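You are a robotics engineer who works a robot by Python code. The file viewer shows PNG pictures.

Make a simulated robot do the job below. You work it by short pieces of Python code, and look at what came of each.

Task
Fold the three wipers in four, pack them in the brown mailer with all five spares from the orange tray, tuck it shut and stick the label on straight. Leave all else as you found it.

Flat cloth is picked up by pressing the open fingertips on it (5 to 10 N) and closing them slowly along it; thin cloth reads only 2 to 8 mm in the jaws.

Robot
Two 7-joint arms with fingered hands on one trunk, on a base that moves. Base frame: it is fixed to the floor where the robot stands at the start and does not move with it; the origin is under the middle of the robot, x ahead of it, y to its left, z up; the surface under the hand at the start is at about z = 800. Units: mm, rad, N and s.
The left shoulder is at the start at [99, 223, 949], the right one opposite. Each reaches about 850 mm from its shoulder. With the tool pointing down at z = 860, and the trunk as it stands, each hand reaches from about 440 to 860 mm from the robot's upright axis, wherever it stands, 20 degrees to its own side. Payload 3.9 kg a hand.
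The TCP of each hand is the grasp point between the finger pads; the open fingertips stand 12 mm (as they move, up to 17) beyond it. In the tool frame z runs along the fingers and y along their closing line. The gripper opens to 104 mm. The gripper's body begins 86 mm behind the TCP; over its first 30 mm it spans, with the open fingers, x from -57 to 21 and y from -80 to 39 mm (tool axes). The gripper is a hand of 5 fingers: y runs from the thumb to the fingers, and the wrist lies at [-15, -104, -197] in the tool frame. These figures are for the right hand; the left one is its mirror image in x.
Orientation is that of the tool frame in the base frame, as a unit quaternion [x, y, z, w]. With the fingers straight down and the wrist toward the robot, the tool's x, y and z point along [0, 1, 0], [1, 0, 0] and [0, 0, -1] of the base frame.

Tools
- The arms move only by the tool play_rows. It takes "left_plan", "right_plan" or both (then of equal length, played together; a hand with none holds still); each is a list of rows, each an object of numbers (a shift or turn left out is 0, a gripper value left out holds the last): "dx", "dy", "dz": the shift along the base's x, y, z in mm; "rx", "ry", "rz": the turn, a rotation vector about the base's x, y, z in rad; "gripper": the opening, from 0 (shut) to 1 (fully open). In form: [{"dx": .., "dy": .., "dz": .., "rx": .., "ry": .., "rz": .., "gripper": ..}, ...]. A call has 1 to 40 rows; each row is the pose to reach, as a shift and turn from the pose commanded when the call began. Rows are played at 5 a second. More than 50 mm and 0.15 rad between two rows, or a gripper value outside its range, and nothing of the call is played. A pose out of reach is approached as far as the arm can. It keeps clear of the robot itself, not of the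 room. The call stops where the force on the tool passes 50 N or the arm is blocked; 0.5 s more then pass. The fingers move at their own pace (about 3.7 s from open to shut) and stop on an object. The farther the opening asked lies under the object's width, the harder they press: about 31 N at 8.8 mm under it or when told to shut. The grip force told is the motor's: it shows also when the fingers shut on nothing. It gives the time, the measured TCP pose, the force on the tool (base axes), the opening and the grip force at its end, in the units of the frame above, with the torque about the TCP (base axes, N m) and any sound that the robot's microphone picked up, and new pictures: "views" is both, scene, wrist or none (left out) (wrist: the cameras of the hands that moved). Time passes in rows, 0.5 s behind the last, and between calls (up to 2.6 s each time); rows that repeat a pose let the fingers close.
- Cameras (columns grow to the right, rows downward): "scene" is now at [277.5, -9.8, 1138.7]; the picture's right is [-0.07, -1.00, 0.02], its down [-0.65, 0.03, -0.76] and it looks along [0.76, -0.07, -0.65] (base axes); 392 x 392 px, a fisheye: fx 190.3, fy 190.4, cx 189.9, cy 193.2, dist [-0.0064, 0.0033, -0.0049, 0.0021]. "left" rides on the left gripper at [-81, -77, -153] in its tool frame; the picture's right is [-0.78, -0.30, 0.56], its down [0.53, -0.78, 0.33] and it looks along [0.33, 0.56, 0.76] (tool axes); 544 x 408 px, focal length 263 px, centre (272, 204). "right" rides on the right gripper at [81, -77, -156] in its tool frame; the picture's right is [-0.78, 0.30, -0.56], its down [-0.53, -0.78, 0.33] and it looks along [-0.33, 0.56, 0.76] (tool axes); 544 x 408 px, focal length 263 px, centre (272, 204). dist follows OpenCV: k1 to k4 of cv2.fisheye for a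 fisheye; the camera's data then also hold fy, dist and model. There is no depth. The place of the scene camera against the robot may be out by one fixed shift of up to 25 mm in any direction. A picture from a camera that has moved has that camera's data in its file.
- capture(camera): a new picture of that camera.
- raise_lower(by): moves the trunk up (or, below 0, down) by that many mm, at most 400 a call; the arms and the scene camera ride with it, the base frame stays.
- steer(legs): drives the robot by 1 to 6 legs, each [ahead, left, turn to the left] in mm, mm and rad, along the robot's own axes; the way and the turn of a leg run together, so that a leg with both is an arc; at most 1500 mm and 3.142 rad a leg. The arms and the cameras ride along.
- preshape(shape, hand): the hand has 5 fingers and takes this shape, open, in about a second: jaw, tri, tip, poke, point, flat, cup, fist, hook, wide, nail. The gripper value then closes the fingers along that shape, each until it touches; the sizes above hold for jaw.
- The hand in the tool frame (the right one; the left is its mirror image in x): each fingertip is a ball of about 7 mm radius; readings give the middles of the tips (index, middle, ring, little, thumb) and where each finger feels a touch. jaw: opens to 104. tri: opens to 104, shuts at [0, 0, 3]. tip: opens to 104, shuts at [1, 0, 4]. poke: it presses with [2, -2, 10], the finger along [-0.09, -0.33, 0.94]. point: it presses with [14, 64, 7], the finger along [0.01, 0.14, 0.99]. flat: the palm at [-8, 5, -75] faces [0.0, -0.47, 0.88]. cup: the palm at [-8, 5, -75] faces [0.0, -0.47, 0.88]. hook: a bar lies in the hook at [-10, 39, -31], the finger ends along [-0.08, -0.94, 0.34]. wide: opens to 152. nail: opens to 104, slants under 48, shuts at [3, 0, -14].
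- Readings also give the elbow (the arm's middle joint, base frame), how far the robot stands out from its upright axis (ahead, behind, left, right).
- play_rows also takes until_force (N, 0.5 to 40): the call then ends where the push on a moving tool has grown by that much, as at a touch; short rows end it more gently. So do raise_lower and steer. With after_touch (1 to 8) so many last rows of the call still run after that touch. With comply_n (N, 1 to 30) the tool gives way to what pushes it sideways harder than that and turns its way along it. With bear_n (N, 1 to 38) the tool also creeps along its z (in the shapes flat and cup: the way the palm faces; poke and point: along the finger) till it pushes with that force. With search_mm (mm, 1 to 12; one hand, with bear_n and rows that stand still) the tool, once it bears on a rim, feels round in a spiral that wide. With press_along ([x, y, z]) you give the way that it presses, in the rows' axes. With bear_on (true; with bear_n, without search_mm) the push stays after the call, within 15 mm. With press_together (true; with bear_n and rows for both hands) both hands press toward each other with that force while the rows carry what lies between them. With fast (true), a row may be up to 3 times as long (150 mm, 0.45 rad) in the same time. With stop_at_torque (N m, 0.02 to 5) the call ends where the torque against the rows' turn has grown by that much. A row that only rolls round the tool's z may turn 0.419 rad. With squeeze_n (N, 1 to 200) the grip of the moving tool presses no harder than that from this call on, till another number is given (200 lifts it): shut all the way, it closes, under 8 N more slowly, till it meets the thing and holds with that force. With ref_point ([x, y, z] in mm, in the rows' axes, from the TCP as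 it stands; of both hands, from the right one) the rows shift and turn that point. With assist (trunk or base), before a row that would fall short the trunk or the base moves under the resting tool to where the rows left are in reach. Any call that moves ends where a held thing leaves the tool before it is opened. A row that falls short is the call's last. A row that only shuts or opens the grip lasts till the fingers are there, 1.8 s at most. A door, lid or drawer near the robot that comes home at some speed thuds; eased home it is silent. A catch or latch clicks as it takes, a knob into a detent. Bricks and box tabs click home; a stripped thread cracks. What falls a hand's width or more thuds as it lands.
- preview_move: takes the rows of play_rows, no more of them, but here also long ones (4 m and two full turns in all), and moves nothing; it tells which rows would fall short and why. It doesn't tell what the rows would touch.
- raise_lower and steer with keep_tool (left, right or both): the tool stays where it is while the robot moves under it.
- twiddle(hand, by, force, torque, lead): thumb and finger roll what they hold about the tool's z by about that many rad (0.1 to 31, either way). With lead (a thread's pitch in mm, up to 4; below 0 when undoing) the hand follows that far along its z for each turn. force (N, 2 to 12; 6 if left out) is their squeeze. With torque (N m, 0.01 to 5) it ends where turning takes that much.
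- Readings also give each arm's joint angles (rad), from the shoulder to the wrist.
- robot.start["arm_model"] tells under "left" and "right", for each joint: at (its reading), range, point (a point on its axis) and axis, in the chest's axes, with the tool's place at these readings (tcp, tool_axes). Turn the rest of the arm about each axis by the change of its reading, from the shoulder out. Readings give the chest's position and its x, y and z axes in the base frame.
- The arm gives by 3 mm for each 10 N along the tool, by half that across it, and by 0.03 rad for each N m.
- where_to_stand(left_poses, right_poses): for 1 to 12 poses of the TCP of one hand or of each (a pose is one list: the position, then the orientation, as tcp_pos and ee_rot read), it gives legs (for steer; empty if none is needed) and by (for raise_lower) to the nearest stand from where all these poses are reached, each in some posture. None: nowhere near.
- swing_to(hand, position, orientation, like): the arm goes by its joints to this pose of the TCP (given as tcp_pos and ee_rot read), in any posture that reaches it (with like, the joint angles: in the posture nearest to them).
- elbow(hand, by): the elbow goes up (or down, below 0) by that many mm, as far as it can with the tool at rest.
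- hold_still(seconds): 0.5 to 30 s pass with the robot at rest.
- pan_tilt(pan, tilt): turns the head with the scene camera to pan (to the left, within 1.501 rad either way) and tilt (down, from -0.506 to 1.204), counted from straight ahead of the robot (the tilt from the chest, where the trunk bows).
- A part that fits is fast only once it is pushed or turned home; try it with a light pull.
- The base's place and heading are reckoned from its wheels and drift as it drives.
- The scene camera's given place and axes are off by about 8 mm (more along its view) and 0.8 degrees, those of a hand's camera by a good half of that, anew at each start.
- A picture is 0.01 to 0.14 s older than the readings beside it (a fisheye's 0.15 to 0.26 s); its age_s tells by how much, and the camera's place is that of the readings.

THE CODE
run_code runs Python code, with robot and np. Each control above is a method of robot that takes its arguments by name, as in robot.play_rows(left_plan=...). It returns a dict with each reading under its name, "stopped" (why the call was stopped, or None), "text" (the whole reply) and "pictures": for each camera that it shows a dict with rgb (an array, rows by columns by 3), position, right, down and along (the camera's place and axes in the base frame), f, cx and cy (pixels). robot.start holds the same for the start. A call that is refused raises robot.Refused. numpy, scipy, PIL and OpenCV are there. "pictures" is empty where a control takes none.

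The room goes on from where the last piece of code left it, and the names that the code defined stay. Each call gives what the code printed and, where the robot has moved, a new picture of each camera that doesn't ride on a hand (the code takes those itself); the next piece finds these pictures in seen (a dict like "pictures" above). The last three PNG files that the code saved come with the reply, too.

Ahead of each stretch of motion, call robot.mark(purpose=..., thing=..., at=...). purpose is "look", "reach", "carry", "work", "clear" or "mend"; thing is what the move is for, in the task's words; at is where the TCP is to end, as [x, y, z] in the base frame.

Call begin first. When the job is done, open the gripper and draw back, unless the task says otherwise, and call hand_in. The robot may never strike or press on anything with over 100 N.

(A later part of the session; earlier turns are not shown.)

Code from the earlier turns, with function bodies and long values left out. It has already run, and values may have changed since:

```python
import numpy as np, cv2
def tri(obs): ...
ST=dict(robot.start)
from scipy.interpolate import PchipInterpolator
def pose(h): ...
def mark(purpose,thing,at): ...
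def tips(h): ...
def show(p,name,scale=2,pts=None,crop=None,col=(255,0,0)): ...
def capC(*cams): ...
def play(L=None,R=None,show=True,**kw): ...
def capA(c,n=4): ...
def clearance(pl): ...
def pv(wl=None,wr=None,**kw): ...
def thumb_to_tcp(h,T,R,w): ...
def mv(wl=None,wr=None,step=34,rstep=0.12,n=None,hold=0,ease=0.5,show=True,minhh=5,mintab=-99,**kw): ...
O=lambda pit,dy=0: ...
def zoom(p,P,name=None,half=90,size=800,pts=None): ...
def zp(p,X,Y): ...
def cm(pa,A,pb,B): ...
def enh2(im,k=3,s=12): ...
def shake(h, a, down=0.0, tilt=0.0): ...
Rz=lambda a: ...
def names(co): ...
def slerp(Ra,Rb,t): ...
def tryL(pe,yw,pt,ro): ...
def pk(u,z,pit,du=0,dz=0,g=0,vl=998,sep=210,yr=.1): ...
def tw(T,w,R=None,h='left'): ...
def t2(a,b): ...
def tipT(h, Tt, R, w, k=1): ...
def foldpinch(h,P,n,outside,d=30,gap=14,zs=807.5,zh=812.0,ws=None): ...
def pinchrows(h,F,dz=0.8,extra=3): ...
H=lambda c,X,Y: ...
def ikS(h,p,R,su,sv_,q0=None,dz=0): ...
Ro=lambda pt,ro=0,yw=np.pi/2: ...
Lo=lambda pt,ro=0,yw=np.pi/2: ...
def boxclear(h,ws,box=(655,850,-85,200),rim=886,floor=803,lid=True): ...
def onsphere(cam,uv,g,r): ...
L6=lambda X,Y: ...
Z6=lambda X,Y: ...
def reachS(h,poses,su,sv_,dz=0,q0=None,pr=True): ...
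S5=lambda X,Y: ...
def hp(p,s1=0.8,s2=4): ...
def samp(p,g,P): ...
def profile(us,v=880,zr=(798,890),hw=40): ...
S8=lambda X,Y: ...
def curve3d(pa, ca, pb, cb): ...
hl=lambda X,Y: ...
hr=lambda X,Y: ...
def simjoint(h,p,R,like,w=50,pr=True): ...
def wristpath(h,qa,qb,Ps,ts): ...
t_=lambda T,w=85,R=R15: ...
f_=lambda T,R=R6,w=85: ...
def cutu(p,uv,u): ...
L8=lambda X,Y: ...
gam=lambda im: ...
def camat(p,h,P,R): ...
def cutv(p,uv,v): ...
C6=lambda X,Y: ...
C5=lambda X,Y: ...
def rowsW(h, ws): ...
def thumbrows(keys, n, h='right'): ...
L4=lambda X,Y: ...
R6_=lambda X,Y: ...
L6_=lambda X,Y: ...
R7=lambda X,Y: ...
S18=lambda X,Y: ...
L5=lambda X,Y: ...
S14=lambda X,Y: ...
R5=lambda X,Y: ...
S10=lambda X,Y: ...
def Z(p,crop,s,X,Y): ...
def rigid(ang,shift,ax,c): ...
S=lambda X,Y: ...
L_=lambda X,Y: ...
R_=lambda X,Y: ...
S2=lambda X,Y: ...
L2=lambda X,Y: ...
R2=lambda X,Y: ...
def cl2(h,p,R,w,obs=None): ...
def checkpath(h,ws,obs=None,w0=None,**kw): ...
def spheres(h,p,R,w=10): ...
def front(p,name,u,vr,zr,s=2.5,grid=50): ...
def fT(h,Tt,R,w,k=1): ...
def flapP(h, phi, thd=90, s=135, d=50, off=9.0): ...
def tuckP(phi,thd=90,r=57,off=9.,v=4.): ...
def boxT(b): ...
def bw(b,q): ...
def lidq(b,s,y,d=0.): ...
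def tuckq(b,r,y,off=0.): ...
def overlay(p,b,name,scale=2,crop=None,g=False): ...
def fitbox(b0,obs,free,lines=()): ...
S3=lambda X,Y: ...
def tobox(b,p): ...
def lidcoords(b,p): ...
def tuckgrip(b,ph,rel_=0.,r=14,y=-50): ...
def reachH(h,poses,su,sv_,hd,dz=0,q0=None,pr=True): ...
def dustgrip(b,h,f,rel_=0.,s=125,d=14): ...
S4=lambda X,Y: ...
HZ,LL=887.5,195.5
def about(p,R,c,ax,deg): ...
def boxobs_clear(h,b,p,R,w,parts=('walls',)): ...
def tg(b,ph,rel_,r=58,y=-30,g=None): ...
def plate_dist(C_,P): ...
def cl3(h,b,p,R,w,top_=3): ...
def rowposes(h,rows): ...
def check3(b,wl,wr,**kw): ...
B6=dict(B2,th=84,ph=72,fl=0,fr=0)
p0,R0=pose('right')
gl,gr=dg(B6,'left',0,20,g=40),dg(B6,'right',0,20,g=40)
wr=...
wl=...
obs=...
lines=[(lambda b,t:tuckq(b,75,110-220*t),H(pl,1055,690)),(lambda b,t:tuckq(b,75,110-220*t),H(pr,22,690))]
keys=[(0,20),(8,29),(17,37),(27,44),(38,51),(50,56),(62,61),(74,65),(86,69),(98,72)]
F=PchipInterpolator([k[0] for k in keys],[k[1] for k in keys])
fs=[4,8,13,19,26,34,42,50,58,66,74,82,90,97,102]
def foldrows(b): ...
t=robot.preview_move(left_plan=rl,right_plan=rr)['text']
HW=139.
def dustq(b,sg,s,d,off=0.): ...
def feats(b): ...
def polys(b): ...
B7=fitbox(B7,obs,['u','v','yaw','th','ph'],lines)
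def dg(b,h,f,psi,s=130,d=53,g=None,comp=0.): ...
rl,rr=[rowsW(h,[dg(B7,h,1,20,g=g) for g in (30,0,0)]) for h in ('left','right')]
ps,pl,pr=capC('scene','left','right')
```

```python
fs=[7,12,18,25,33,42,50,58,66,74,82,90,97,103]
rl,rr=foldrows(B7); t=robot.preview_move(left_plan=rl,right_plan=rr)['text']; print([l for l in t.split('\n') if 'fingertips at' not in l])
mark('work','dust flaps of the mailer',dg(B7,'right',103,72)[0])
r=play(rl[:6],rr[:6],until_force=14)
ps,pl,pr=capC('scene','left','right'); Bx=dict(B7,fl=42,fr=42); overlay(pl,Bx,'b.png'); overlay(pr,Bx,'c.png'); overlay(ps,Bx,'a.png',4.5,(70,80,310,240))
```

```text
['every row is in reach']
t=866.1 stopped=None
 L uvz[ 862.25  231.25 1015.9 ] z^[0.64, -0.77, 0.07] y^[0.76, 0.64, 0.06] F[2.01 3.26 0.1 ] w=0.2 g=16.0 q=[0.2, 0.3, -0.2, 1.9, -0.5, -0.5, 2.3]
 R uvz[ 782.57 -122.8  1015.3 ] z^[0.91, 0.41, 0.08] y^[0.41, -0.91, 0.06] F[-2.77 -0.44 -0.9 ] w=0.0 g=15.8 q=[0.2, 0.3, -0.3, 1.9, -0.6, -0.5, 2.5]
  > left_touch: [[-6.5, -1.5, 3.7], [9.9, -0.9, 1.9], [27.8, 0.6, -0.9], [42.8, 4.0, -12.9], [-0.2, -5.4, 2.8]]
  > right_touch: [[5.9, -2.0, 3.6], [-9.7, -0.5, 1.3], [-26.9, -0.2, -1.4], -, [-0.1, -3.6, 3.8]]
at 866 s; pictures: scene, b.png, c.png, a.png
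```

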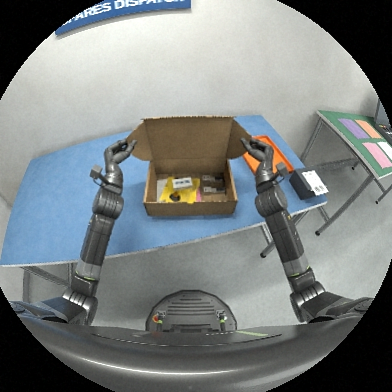

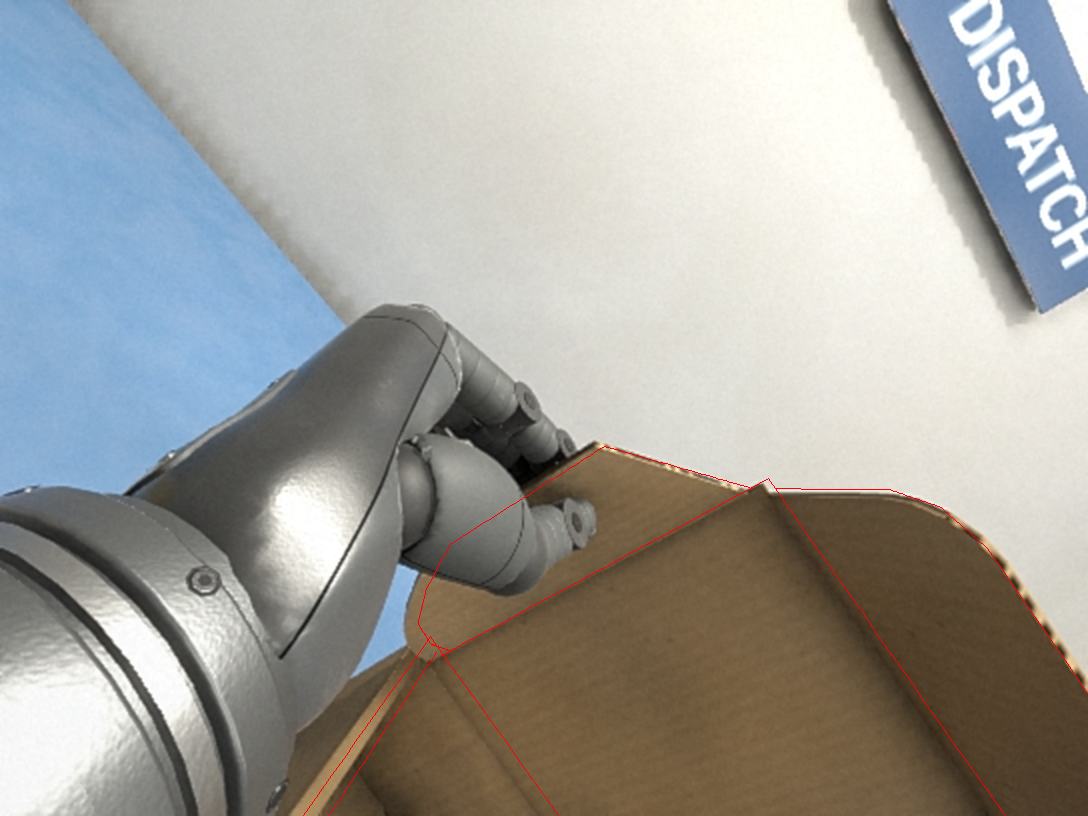

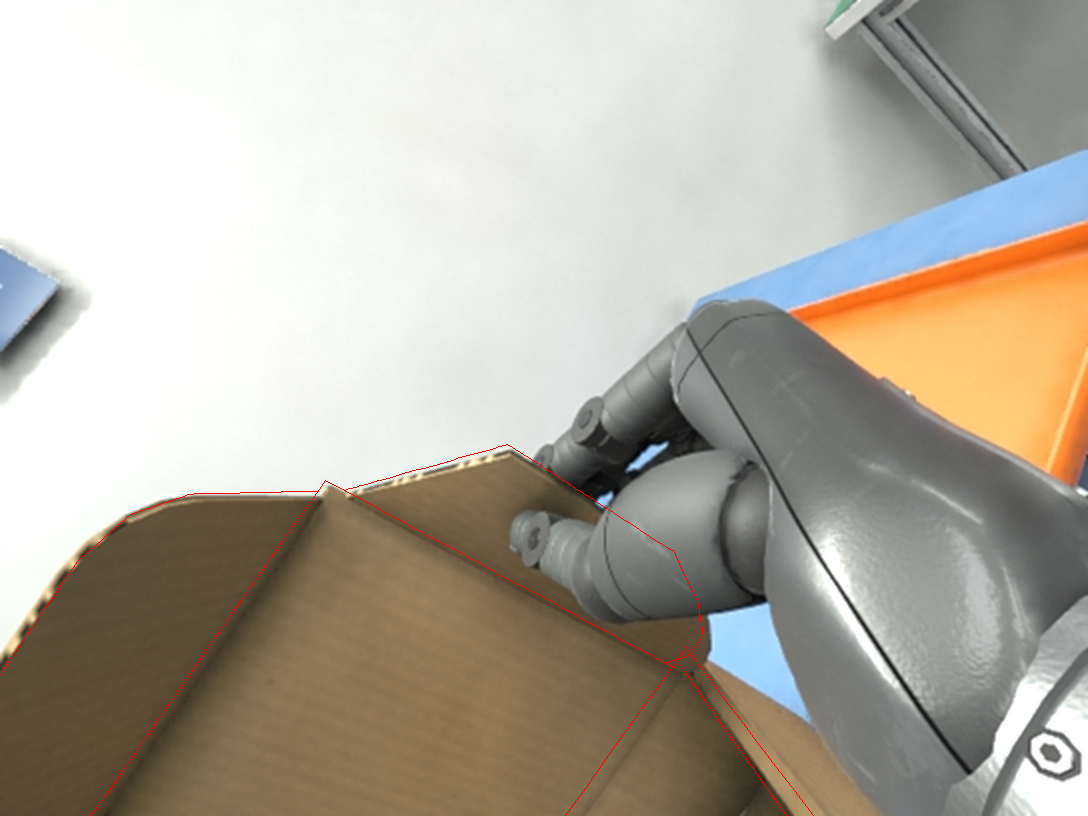

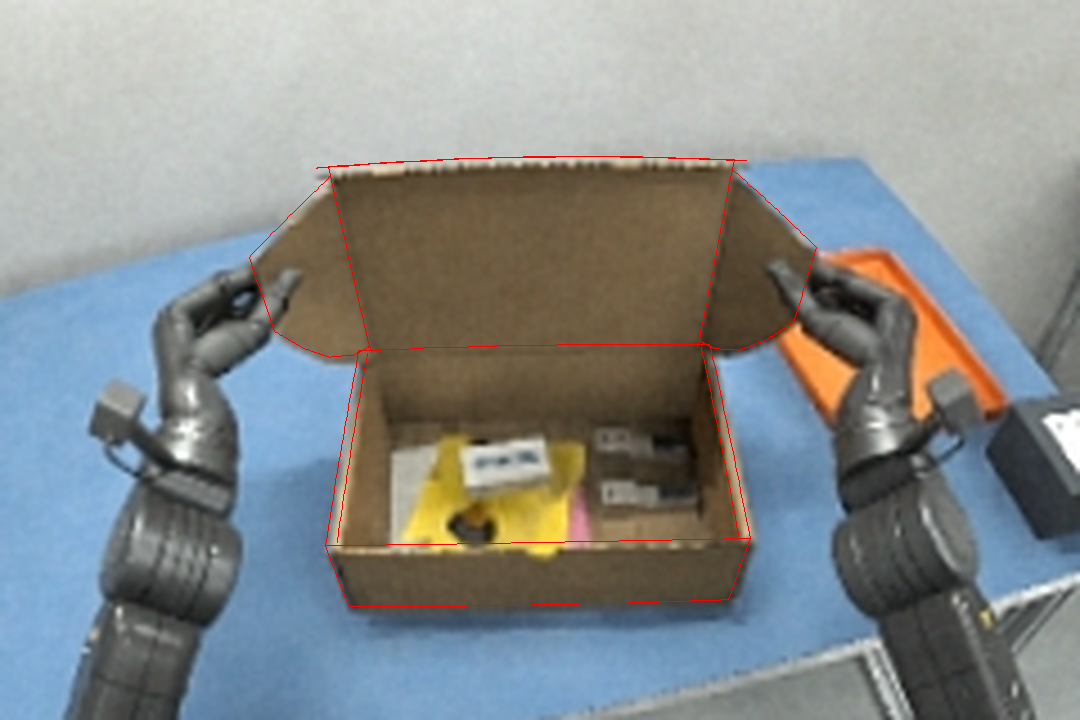

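```python
fs=[50,58,66,74,82,90,97,103]
rl,rr=foldrows(B7); t=robot.preview_move(left_plan=rl,right_plan=rr)['text']; print([l for l in t.split('\n') if 'fingertips at' not in l])
r=play(rl,rr,until_force=14)
ps,pl,pr=capC('scene','left','right'); Bx=dict(B7,fl=103,fr=103); overlay(pl,Bx,'b.png'); overlay(pr,Bx,'c.png'); overlay(ps,Bx,'a.png',4.5,(70,80,310,300))
```

```text
['every row is in reach']
t=869.0 stopped=None
 L uvz[ 834.29  184.97 1014.5 ] z^[0.87, -0.49, 0.09] y^[0.49, 0.87, 0.02] F[ 1.12 11.42  0.7 ] w=0.5 g=15.8 q=[0.2, -0.1, -0.4, 1.8, -1.3, -0.8, 2.6]
 R uvz[ 776.71  -70.16 1015.  ] z^[0.99, 0.07, 0.09] y^[0.07, -1.0, 0.02] F[-4.3  -7.98 -1.5 ] w=0.0 g=16.8 q=[0.2, -0.0, -0.4, 1.8, -1.2, -0.8, 2.6]
  > left_touch: [[-5.7, 1.9, 5.5], [13.7, 3.0, 9.7], [27.8, -1.0, 2.4], -, [-0.5, -8.5, -9.3]]
  > right_touch: [[2.7, 4.6, 6.8], [-13.8, 4.2, 9.9], [-28.6, 2.1, 4.0], -, [-0.1, -8.3, -11.2]]
at 869 s; pictures: scene, b.png, c.png, a.png
```

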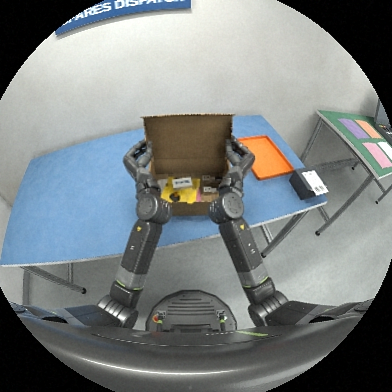

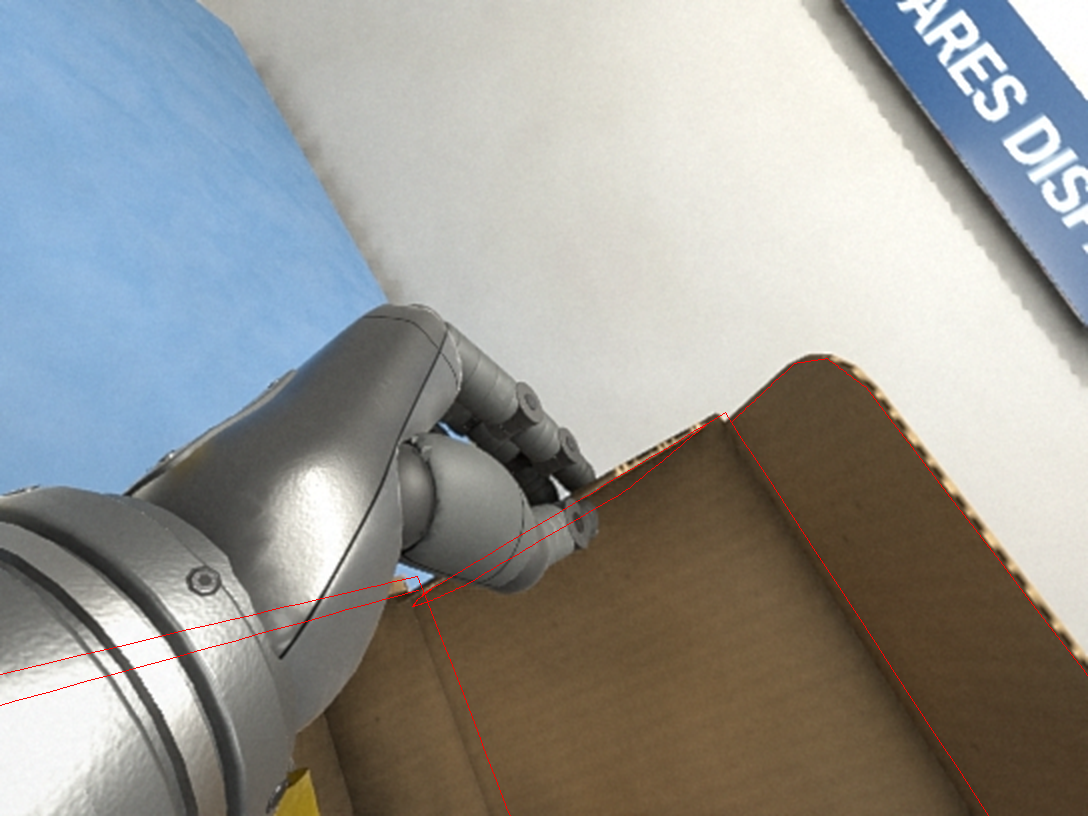

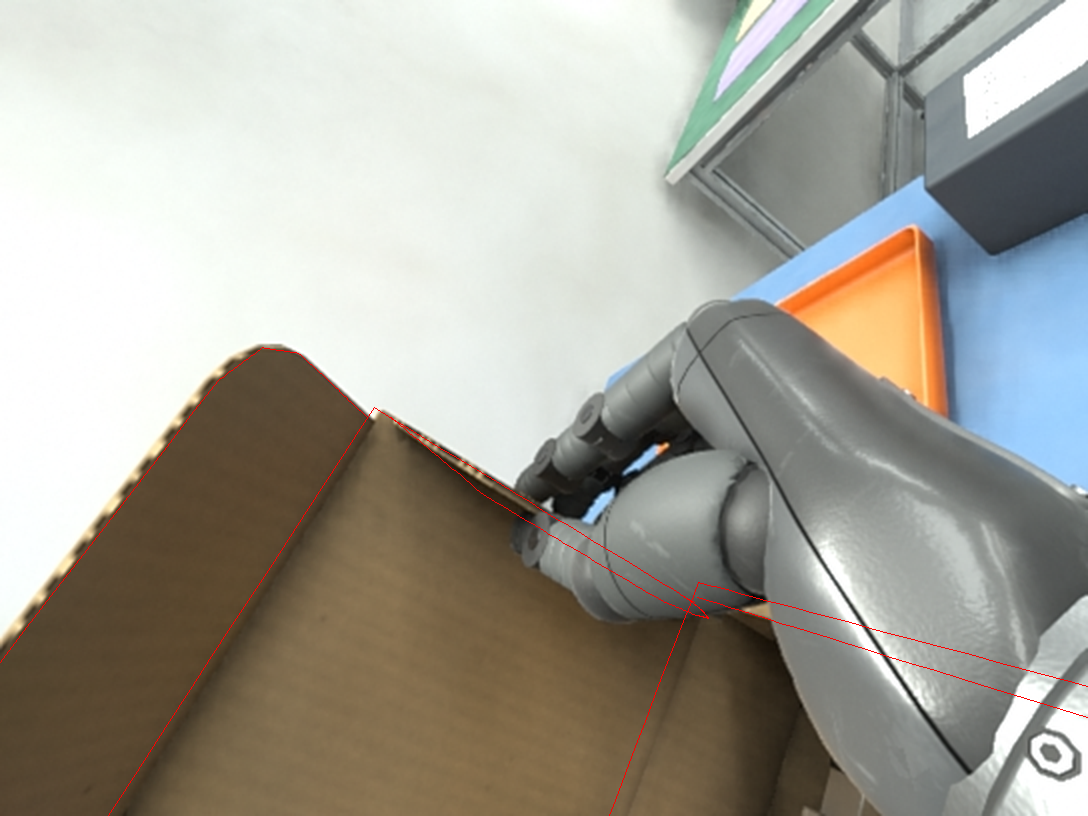

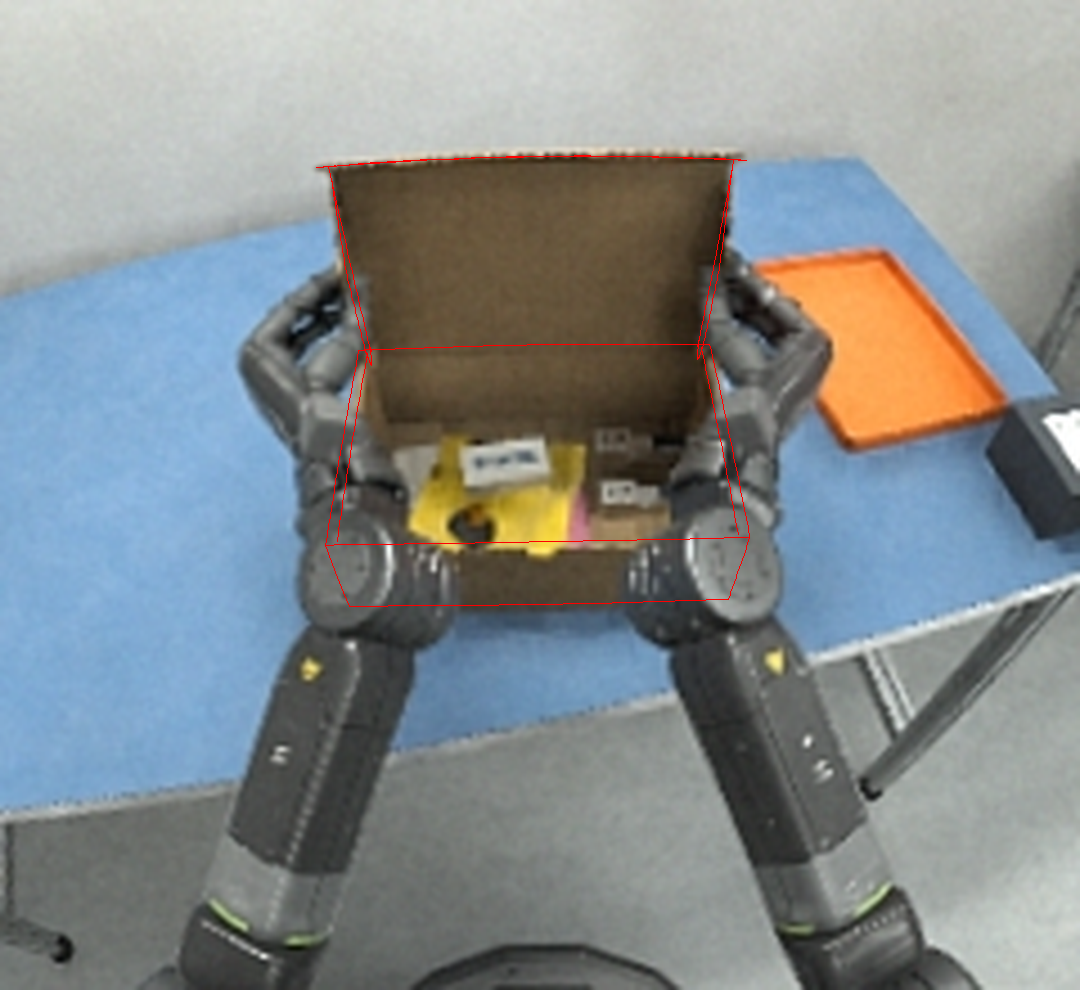

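```python
def lidR(b,h,psi):
    return dustgrip(b,h,0,psi)[1]
def strad(b,h,f,thd=None,psi=-30,w=56,s=138,d=52,off=9.5,comp=0.,dn=0.):
    sg=1 if h=='left' else -1; bb=dict(b,fl=f,fr=f,th=b['th'] if thd is None else thd); R=lidR(bb,h,psi)
    Tt=bw(bb,dustq(bb,sg,s,d,off)+(lidq(bb,0,0,dn)-lidq(bb,0,0))+[0,-sg*comp,0]); return thumb_to_tcp(h,Tt,R,w),R,w
def lidP(b,h,s,y,n):
    sg=1 if h=='left' else -1; return bw(b,lidq(b,s,sg*y,n))
Bf=dict(B7,fl=50,fr=50)
W_={}
for h in ('left','right'):
    W_[h]=[dg(B7,h,52,54,g=44),(lidP(B7,h,134,207,-80),lidR(B7,h,38),56),(lidP(B7,h,136,228,-45),lidR(B7,h,5),56),(lidP(B7,h,139,205,-8),lidR(B7,h,-24),56),strad(B7,h,42)]
    tail=[strad(B7,h,70),strad(B7,h,96,comp=2.5),strad(B7,h,96,60,comp=2.5),strad(B7,h,96,33,comp=2.5)]
    print(h,[np.round(w[0]).tolist() for w in W_[h]+tail]); reachH(h,W_[h]+tail,258,188,-.227)
    print([cl3(h,Bf,*w,1) for w in W_[h]])
    print(cl3(h,dict(B7,fl=96,fr=96),*tail[1]),cl3(h,dict(B7,fl=96,fr=96,th=33),*tail[3],4))
    p,R,w=tail[1]; print([lidcoords(B7,p+R@np.array([x*(1 if h=='right' else -1),y,z])).tolist() for x,y,z in [(6,35,4),(-11,35,4),(-28,35.5,0),(-42,35,-15)]])
```

```text
left [[855.0, 225.0, 1015.0], [828.0, 265.0, 1013.0], [866.0, 278.0, 1019.0], [897.0, 247.0, 1025.0], [901.0, 209.0, 1028.0], [880.0, 195.0, 1026.0], [867.0, 172.0, 1025.0], [814.0, 184.0, 999.0], [774.0, 193.0, 947.0]]
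0 [0.16, 0.08, -0.13, 1.89, -0.4, -0.4, 2.03] e=0,0.00
1 [0.1, 0.43, -0.1, 1.93, 0.48, -0.26, 1.53] e=0,0.00
2 [0.48, 0.4, 0.09, 1.35, 1.8, -1.02, 0.22] e=0,0.00
3 [1.22, 0.32, 0.01, 0.15, 1.68, -1.63, -0.3] e=2,0.04
4 [1.25, 0.27, -0.05, 0.13, 1.69, -1.59, -0.29] e=5,0.12
5 [1.24, 0.24, 0.0, 0.15, 1.64, -1.64, -0.3] e=2,0.04
6 [1.17, 0.21, -0.09, 0.28, 1.74, -1.62, -0.24] e=0,0.00
7 [0.84, 0.32, -0.21, 0.85, 2.0, -1.51, -0.46] e=0,0.00
8 [0.67, 0.35, -0.21, 0.99, 2.07, -1.52, -0.96] e=0,0.00
[[('dustL', (18, 14))], [('dustL', (30, 13))], [('dustL', (31, 16))], [('dustL', (23, 16))], [('dustL', (6, 16))]]
[('dustL', (-4, 16)), ('lid', (-1, 12)), ('tuck', (41, 12))] [('dustL', (-4, 16)), ('lid', (-1, 12)), ('left', (23, 16)), ('tuck', (41, 12))]
[[146.5, 104.4, 7.8], [129.5, 104.4, 7.8], [112.5, 107.6, 10.3], [98.5, 120.9, 17.3]]
right [[779.0, -114.0, 1015.0], [737.0, -139.0, 1013.0], [766.0, -167.0, 1019.0], [807.0, -153.0, 1025.0], [827.0, -120.0, 1028.0], [813.0, -98.0, 1026.0], [812.0, -72.0, 1025.0], [759.0, -60.0, 999.0], [719.0, -51.0, 947.0]]
0 [0.17, 0.09, -0.12, 1.89, -0.34, -0.38, 1.99] e=0,0.00
1 [0.1, 0.46, -0.1, 1.92, 0.54, -0.24, 1.5] e=0,0.00
2 [0.5, 0.36, 0.17, 1.32, 1.74, -1.1, 0.22] e=0,0.00
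3 [1.23, 0.33, 0.0, 0.14, 1.68, -1.63, -0.3] e=3,0.06
4 [1.26, 0.28, -0.05, 0.13, 1.69, -1.59, -0.29] e=6,0.14
5 [1.24, 0.25, -0.0, 0.14, 1.64, -1.64, -0.3] e=3,0.06
6 [1.22, 0.21, 0.0, 0.18, 1.64, -1.65, -0.28] e=1,0.01
7 [0.86, 0.32, -0.21, 0.81, 2.0, -1.54, -0.47] e=0,0.00
8 [0.69, 0.35, -0.21, 0.96, 2.08, -1.54, -0.97] e=0,0.00
[[('dustR', (18, 14))], [('dustR', (30, 12))], [('dustR', (31, 16))], [('dustR', (23, 16))], [('dustR', (6, 16))]]
[('dustR', (-4, 16)), ('lid', (-1, 12)), ('tuck', (41, 12))] [('dustR', (-4, 16)), ('lid', (-1, 12)), ('right', (23, 16)), ('tuck', (41, 12))]
[[146.5, -104.4, 7.8], [129.5, -104.4, 7.8], [112.5, -107.6, 10.3], [98.5, -120.9, 17.3]]
at 869 s; pictures: none, as the robot has not moved
```

```python
PSI=-19
W_={}; TL={}
for h in ('left','right'):
    W_[h]=[dg(B7,h,84,67,g=0),dg(B7,h,66,61,g=0),dg(B7,h,52,54,g=44),(lidP(B7,h,134,205,-82),lidR(B7,h,38),56),(lidP(B7,h,136,226,-50),lidR(B7,h,8),56),(lidP(B7,h,139,208,-12),lidR(B7,h,-14),56),strad(B7,h,42,psi=PSI)]
    TL[h]=[strad(B7,h,70,psi=PSI),strad(B7,h,96,psi=PSI,comp=2.5),strad(B7,h,96,60,psi=PSI-4,comp=2.5),strad(B7,h,96,33,psi=PSI-8,comp=2.5)]
    reachH(h,W_[h][3:]+TL[h],258,188,-.227)
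    print([cl3(h,Bf,*w,1) for w in W_[h][2:]])
    p,R,w=TL[h][1]; print([lidcoords(B7,p+R@np.array([x*(1 if h=='right' else -1),y,z])).tolist() for x,y,z in [(6,35,4),(-11,35,4),(-28,35.5,0),(-42,35,-15)]])
pv(W_['left']+TL['left'],W_['right']+TL['right'],step=40,rstep=.14)
```

```text
0 [0.09, 0.46, -0.13, 1.94, 0.36, -0.25, 1.68] e=0,0.00
1 [0.42, 0.43, 0.06, 1.43, 1.82, -0.91, 0.25] e=0,0.00
2 [0.9, 0.37, -0.03, 0.73, 1.85, -1.42, -0.04] e=0,0.00
3 [1.12, 0.28, -0.01, 0.36, 1.75, -1.51, -0.19] e=0,0.00
4 [0.95, 0.3, -0.1, 0.69, 1.85, -1.42, -0.05] e=0,0.00
5 [0.89, 0.28, -0.13, 0.81, 1.86, -1.35, 0.0] e=0,0.00
6 [0.74, 0.3, -0.11, 0.97, 1.98, -1.42, -0.42] e=0,0.00
7 [0.65, 0.33, -0.16, 1.0, 2.07, -1.51, -0.97] e=0,0.00
[[('dustL', (18, 14))], [('dustL', (28, 12))], [('dustL', (30, 16))], [('dustL', (18, 16))], [('dustL', (6, 16))]]
[[146.5, 116.6, 13.6], [129.5, 116.6, 13.6], [112.5, 120.2, 15.4], [98.5, 134.6, 19.8]]
0 [0.1, 0.5, -0.14, 1.92, 0.4, -0.23, 1.67] e=0,0.00
1 [0.44, 0.39, 0.13, 1.4, 1.76, -0.99, 0.25] e=0,0.00
2 [0.93, 0.37, -0.02, 0.66, 1.84, -1.45, -0.06] e=0,0.00
3 [1.19, 0.28, 0.08, 0.22, 1.64, -1.55, -0.26] e=0,0.01
4 [0.98, 0.3, -0.08, 0.63, 1.84, -1.45, -0.07] e=0,0.00
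5 [0.91, 0.29, -0.13, 0.77, 1.87, -1.38, -0.02] e=0,0.00
6 [0.76, 0.31, -0.11, 0.94, 1.99, -1.45, -0.43] e=0,0.00
7 [0.66, 0.34, -0.16, 0.97, 2.08, -1.54, -0.98] e=0,0.00
[[('dustR', (18, 14))], [('dustR', (28, 12))], [('dustR', (30, 16))], [('dustR', (18, 16))], [('dustR', (6, 16))]]
[[146.5, -116.6, 13.6], [129.5, -116.6, 13.6], [112.5, -120.2, 15.4], [98.5, -134.6, 19.8]]
28 rows: every row is in reach || hand-hand (101, 0, 3, 3)  table (np.float64(81.4), 27, 'left', 3)
at 869 s; pictures: scene
```

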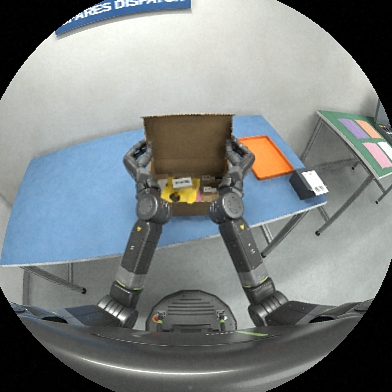

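```python
mark('reach','dust flaps and lid of the mailer',W_['right'][-1][0])
rl,rr=[rowsW(h,[dg(B7,h,f,psi,g=g) for f,psi,g in [(94,70,0),(84,67,0),(74,64,0),(65,61,14),(58,58,24),(53,55,32)]]) for h in ('left','right')]
r=play(rl,rr,squeeze_n=200)
wl,wr=W_['left'][3:],W_['right'][3:]
check3(Bf,wl,wr,step=22,rstep=.11)
mv(wl,wr,step=22,rstep=.11,until_force=None) if False else mv(wl,wr,step=22,rstep=.11)
ps,pl,pr=capC('scene','left','right'); overlay(pl,Bf,'b.png'); overlay(pr,Bf,'c.png'); overlay(ps,Bf,'a.png',4.5,(70,80,310,260))
```

```text
t=870.7 stopped=None
 L uvz[ 854.01  216.87 1015.3 ] z^[0.65, -0.76, 0.08] y^[0.76, 0.65, 0.05] F[-0.07  1.1   0.1 ] w=28.7 g=0.0 q=[0.2, 0.3, -0.3, 1.9, -0.7, -0.5, 2.5]
 R uvz[ 780.88 -106.46 1015.  ] z^[0.91, 0.4, 0.09] y^[0.4, -0.91, 0.06] F[-2.09  2.3  -0.8 ] w=26.9 g=0.2 q=[0.2, 0.3, -0.4, 1.9, -0.7, -0.5, 2.6]
left [('dustL', 19), ('dustL', 20), ('dustL', 26), ('dustL', 29), ('dustL', 32), ('dustL', 36), ('dustL', 32), ('dustL', 30), ('dustL', 28), ('dustL', 23), ('dustL', 19), ('dustL', 16), ('dustL', 11), ('dustL', 6)]
right [('dustR', 18), ('dustR', 19), ('dustR', 25), ('dustR', 30), ('dustR', 36), ('dustR', 35), ('dustR', 33), ('dustR', 30), ('dustR', 26), ('dustR', 21), ('dustR', 18), ('dustR', 17), ('dustR', 12), ('dustR', 6)]
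14 rows hand-hand (277, 0, 16, 16)  table (np.float64(123.0), 1, 'left', 3)
t=874.9 stopped=None
 L uvz[ 905.56  214.96 1027.3 ] z^[-0.53, -0.85, -0.03] y^[0.85, -0.53, 0.09] F[ 0.08  0.11 -0.9 ] w=54.1 g=0.1 q=[1.2, 0.5, -1.0, 0.4, -0.4, 1.3, 2.8]
 R uvz[ 828.01 -127.1  1028.  ] z^[-0.11, 0.99, -0.03] y^[0.99, 0.11, 0.1] F[-2.39  1.64  0.9 ] w=55.4 g=0.0 q=[1.2, 0.4, -1.0, 0.3, -0.4, 1.4, 2.8]
at 875 s; pictures: scene, b.png, c.png, a.png
```

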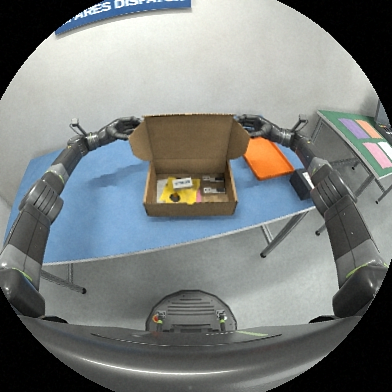

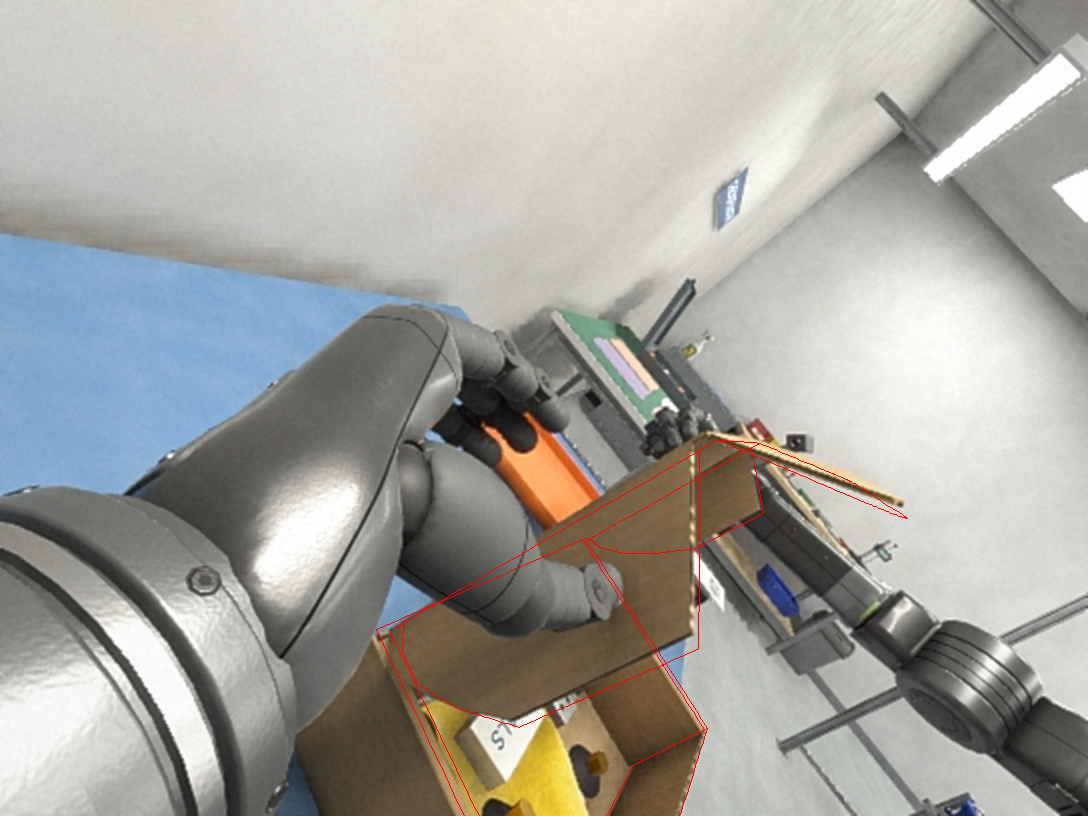

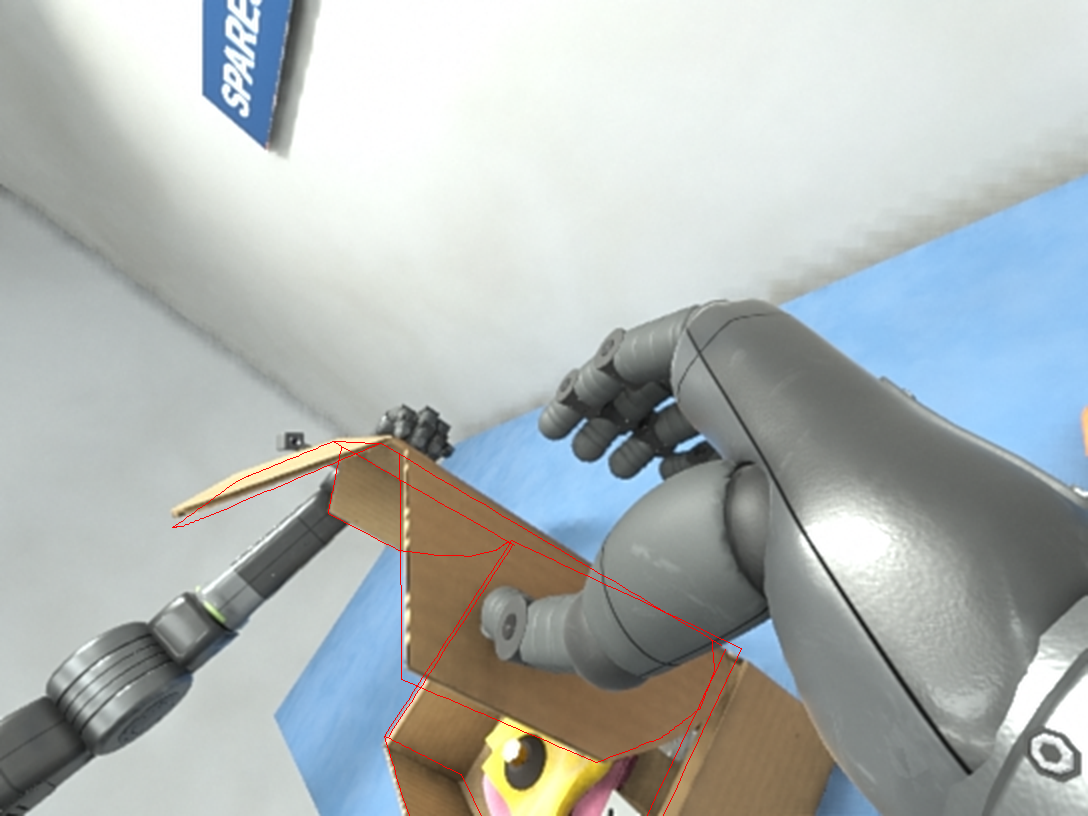

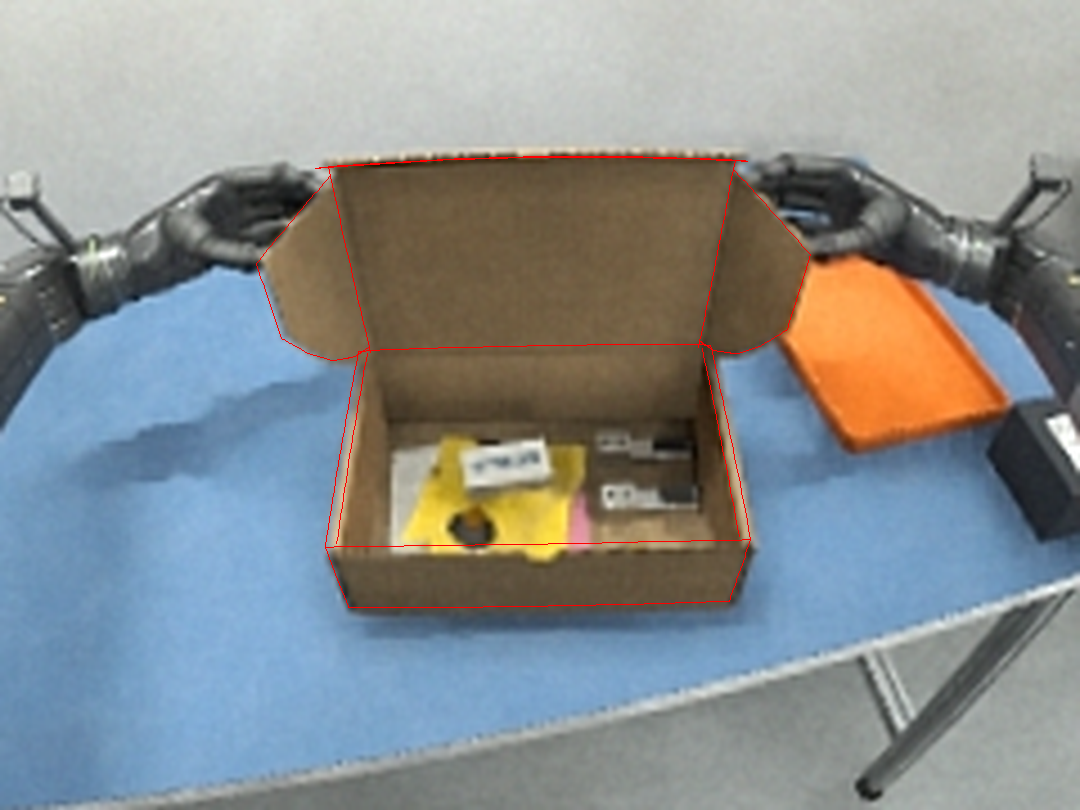

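```python
import inspect
PS,PL,PR=capA('scene'),capA('left'),capA('right')
overlay(PS,dict(B7,fl=49,fr=49),'s.png',2.5)
show(PL,'l.png',2); show(PR,'r.png',2)
for h in ('left','right'): print(h,np.round(pose(h)[0],1),[lidcoords(B7,t).tolist() for t in tips(h)])
print({k:v for k,v in ST.items() if 'force' in k or 'torque' in k})
```

```text
left [ 905.6  215.  1027.3] [[145.8, 160.4, 39.6], [129.4, 159.9, 39.5], [112.4, 163.5, 41.7], [97.0, 175.0, 48.1], [140.2, 183.8, -26.5]]
right [ 828.  -127.1 1028. ] [[146.9, -159.8, 39.5], [130.2, -159.4, 38.7], [113.4, -164.0, 40.9], [98.2, -174.9, 47.1], [140.2, -184.0, -27.7]]
{'left_ft_force': [0.1, 0.1, -0.9], 'left_ft_torque': [-0.18, 0.03, -0.03], 'left_gripper_force': 0.1, 'right_ft_force': [-2.1, 2.0, 0.9], 'right_ft_torque': [-0.08, 0.08, -0.44], 'right_gripper_force': 0.0, 'left_mean force': [0.38, -1.54, -0.48], 'right_mean force': [-1.0, 3.33, 0.89]}
at 875 s; pictures: s.png, l.png, r.png
```

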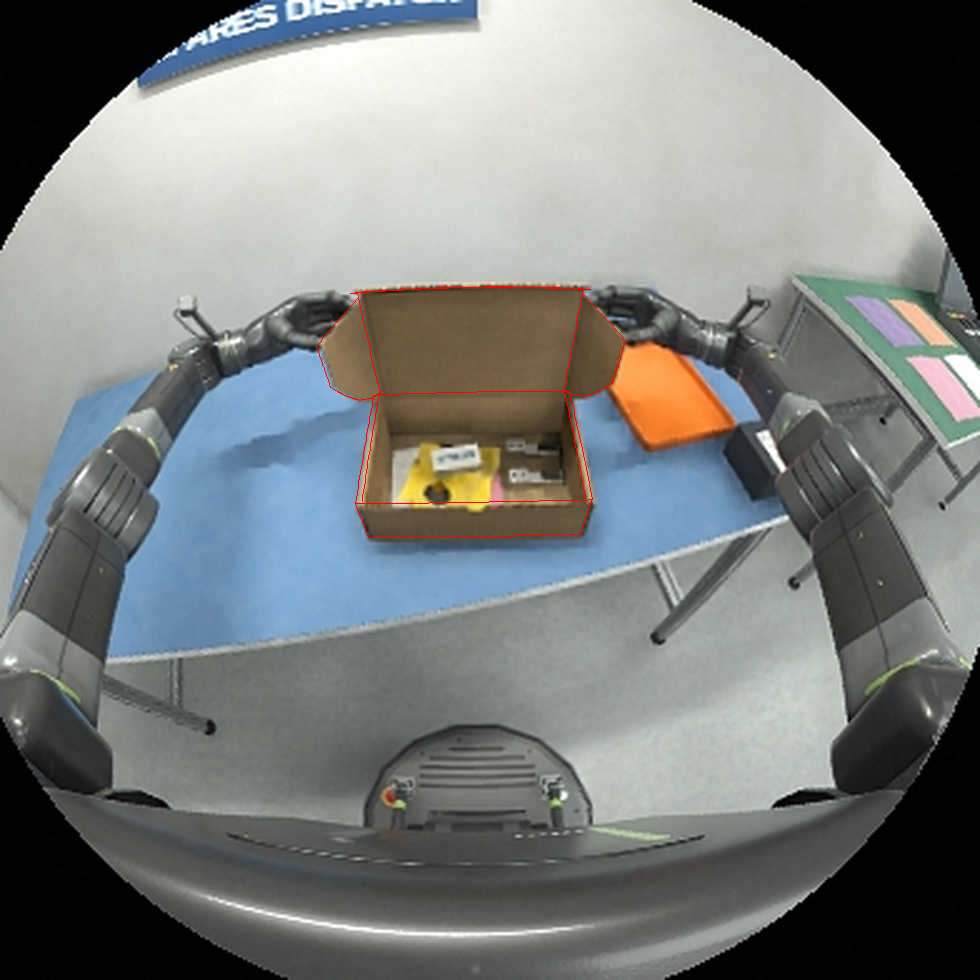

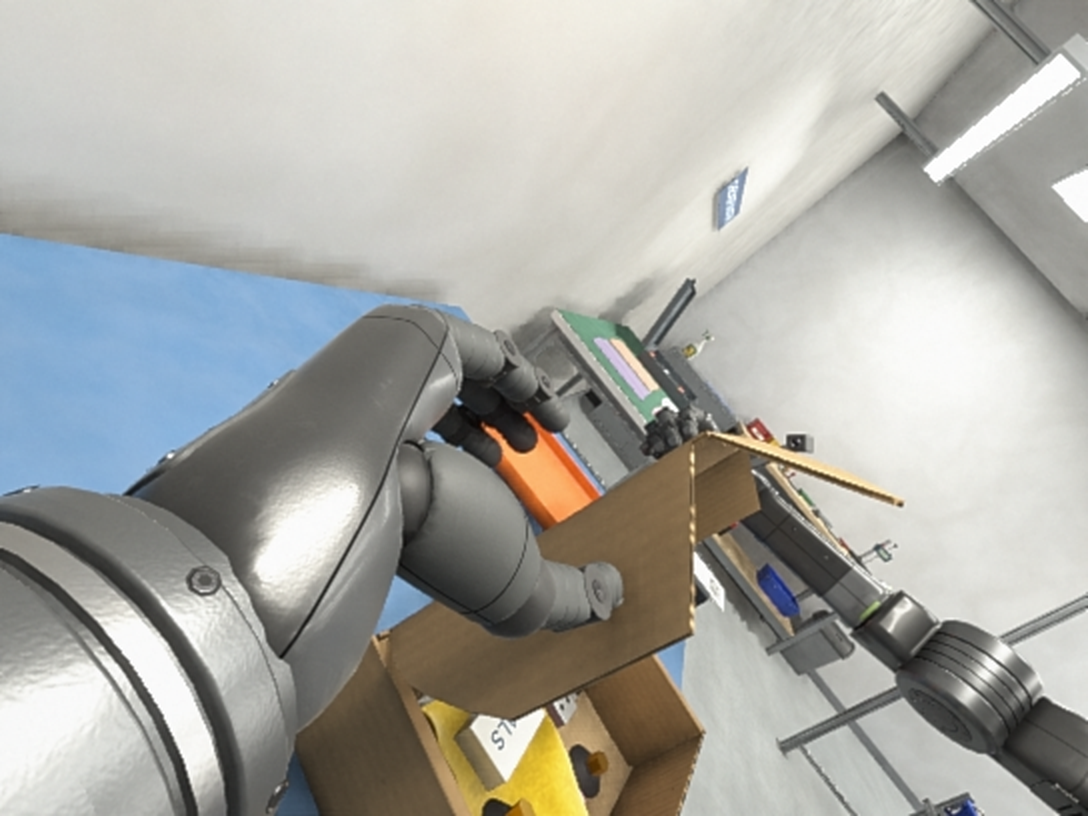

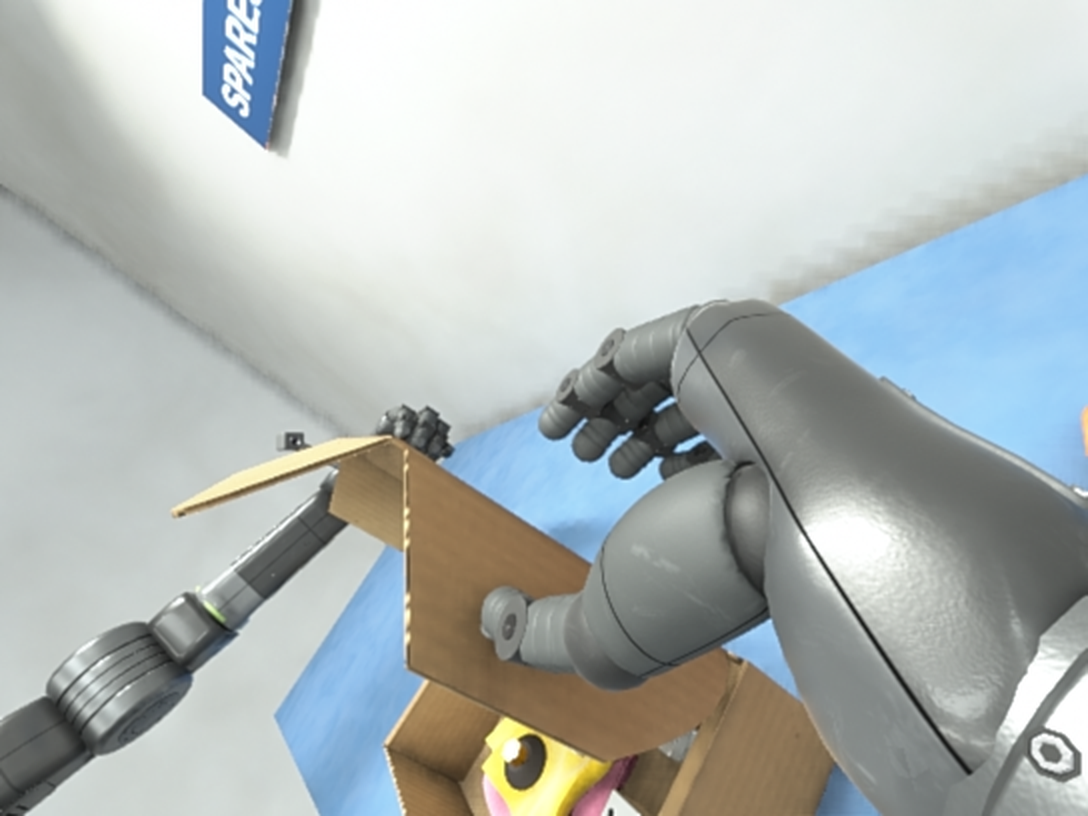

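```python
def tipsat(h,P,R,w):
    sx=1 if h=='right' else -1
    L=np.array([(6*sx,7+w/2,3.7),(-11*sx,7+w/2,4.2),(-27.5*sx,8+w/2,0),(0,-8-w/2,3.3)])
    return L@R.T+P
for w in (51,56):
  for (f,t,psi) in ((70,None,-19),(96,None,-19),(96,60,-23),(96,45,-25),(96,33,-27)):
    b=dict(B7,th=t or B7['th'],fl=f,fr=f)
    P,R,_=strad(B7,'left',f,t,psi=psi,w=w,comp=2.5 if f==96 else 0)
    print(w,f,t,np.round(P),[lidcoords(b,q).tolist() for q in tipsat('left',P,R,w)],'thumb z',round(tipsat('left',P,R,w)[3,2]),cl3('left',b,P,R,w,4))
print(ST['left_fingertips'],ST['left_grip_width'],ST['right_fingertips'],ST['right_grip_width'])
```

```text
51 70 None [ 881.  202. 1026.] [[146.5, 143.7, 16.1], [129.5, 143.3, 15.9], [113.0, 146.9, 18.2], [140.5, 165.6, -46.2]] thumb z 1023 [('dustL', (-1, 16)), ('lid', (8, 12)), ('tuck', (43, 12)), ('left', (93, 15))]
51 96 None [ 869.  179. 1025.] [[146.5, 118.5, 9.0], [129.5, 118.1, 8.8], [113.0, 121.7, 11.1], [140.5, 140.4, -53.3]] thumb z 1022 [('dustL', (-4, 16)), ('lid', (0, 12)), ('tuck', (41, 12)), ('left', (92, 15))]
51 96 60 [815. 189. 999.] [[146.5, 114.3, 7.3], [129.5, 113.8, 7.1], [113.0, 117.3, 9.7], [140.5, 140.4, -53.3]] thumb z 983 [('dustL', (-4, 16)), ('lid', (-2, 12)), ('tuck', (41, 12)), ('left', (83, 17))]
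51 96 45 [789. 194. 972.] [[146.5, 112.2, 6.4], [129.5, 111.7, 6.1], [113.0, 115.1, 8.8], [140.5, 140.5, -53.3]] thumb z 949 [('dustL', (-4, 16)), ('lid', (-3, 13)), ('tuck', (40, 12)), ('left', (53, 17))]
51 96 33 [774. 196. 946.] [[146.5, 110.2, 5.3], [129.5, 109.7, 5.1], [113.0, 113.0, 7.9], [140.5, 140.5, -53.3]] thumb z 919 [('lid', (-4, 12)), ('dustL', (-4, 16)), ('left', (23, 16)), ('tuck', (40, 12))]
56 70 None [ 883.  201. 1026.] [[146.5, 142.1, 20.8], [129.5, 141.6, 20.7], [113.0, 145.3, 23.0], [140.5, 165.6, -46.2]] thumb z 1023 [('dustL', (-1, 16)), ('lid', (12, 13)), ('tuck', (45, 12)), ('left', (94, 15))]
56 96 None [ 871.  178. 1026.] [[146.5, 116.9, 13.7], [129.5, 116.4, 13.6], [113.0, 120.1, 15.9], [140.5, 140.4, -53.3]] thumb z 1022 [('dustL', (-4, 16)), ('lid', (5, 13)), ('tuck', (42, 12)), ('back', (92, 15))]
56 96 60 [ 816.  188. 1000.] [[146.5, 112.3, 11.9], [129.5, 111.9, 11.7], [113.0, 115.3, 14.3], [140.5, 140.4, -53.3]] thumb z 983 [('dustL', (-4, 16)), ('lid', (3, 12)), ('tuck', (41, 12)), ('left', (83, 17))]
56 96 45 [790. 193. 973.] [[146.5, 110.1, 10.9], [129.5, 109.6, 10.7], [113.0, 113.0, 13.4], [140.5, 140.5, -53.3]] thumb z 949 [('dustL', (-4, 16)), ('lid', (2, 13)), ('tuck', (41, 12)), ('left', (53, 17))]
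56 96 33 [775. 195. 947.] [[146.5, 107.9, 9.8], [129.5, 107.4, 9.6], [113.0, 110.7, 12.4], [140.5, 140.5, -53.3]] thumb z 919 [('dustL', (-4, 16)), ('lid', (1, 12)), ('left', (23, 16)), ('tuck', (41, 12))]
[[-6.0, 35.2, 3.8], [10.4, 35.2, 4.3], [27.4, 36.0, 0.1], [42.8, 38.3, -12.9], [-0.6, -35.0, 3.3]] 54.1 [[6.3, 35.3, 4.2], [-10.4, 34.6, 4.8], [-27.2, 35.1, -0.2], [-42.5, 37.3, -12.6], [0.0, -36.1, 3.2]] 55.4
at 875 s; pictures: none, as the robot has not moved
```

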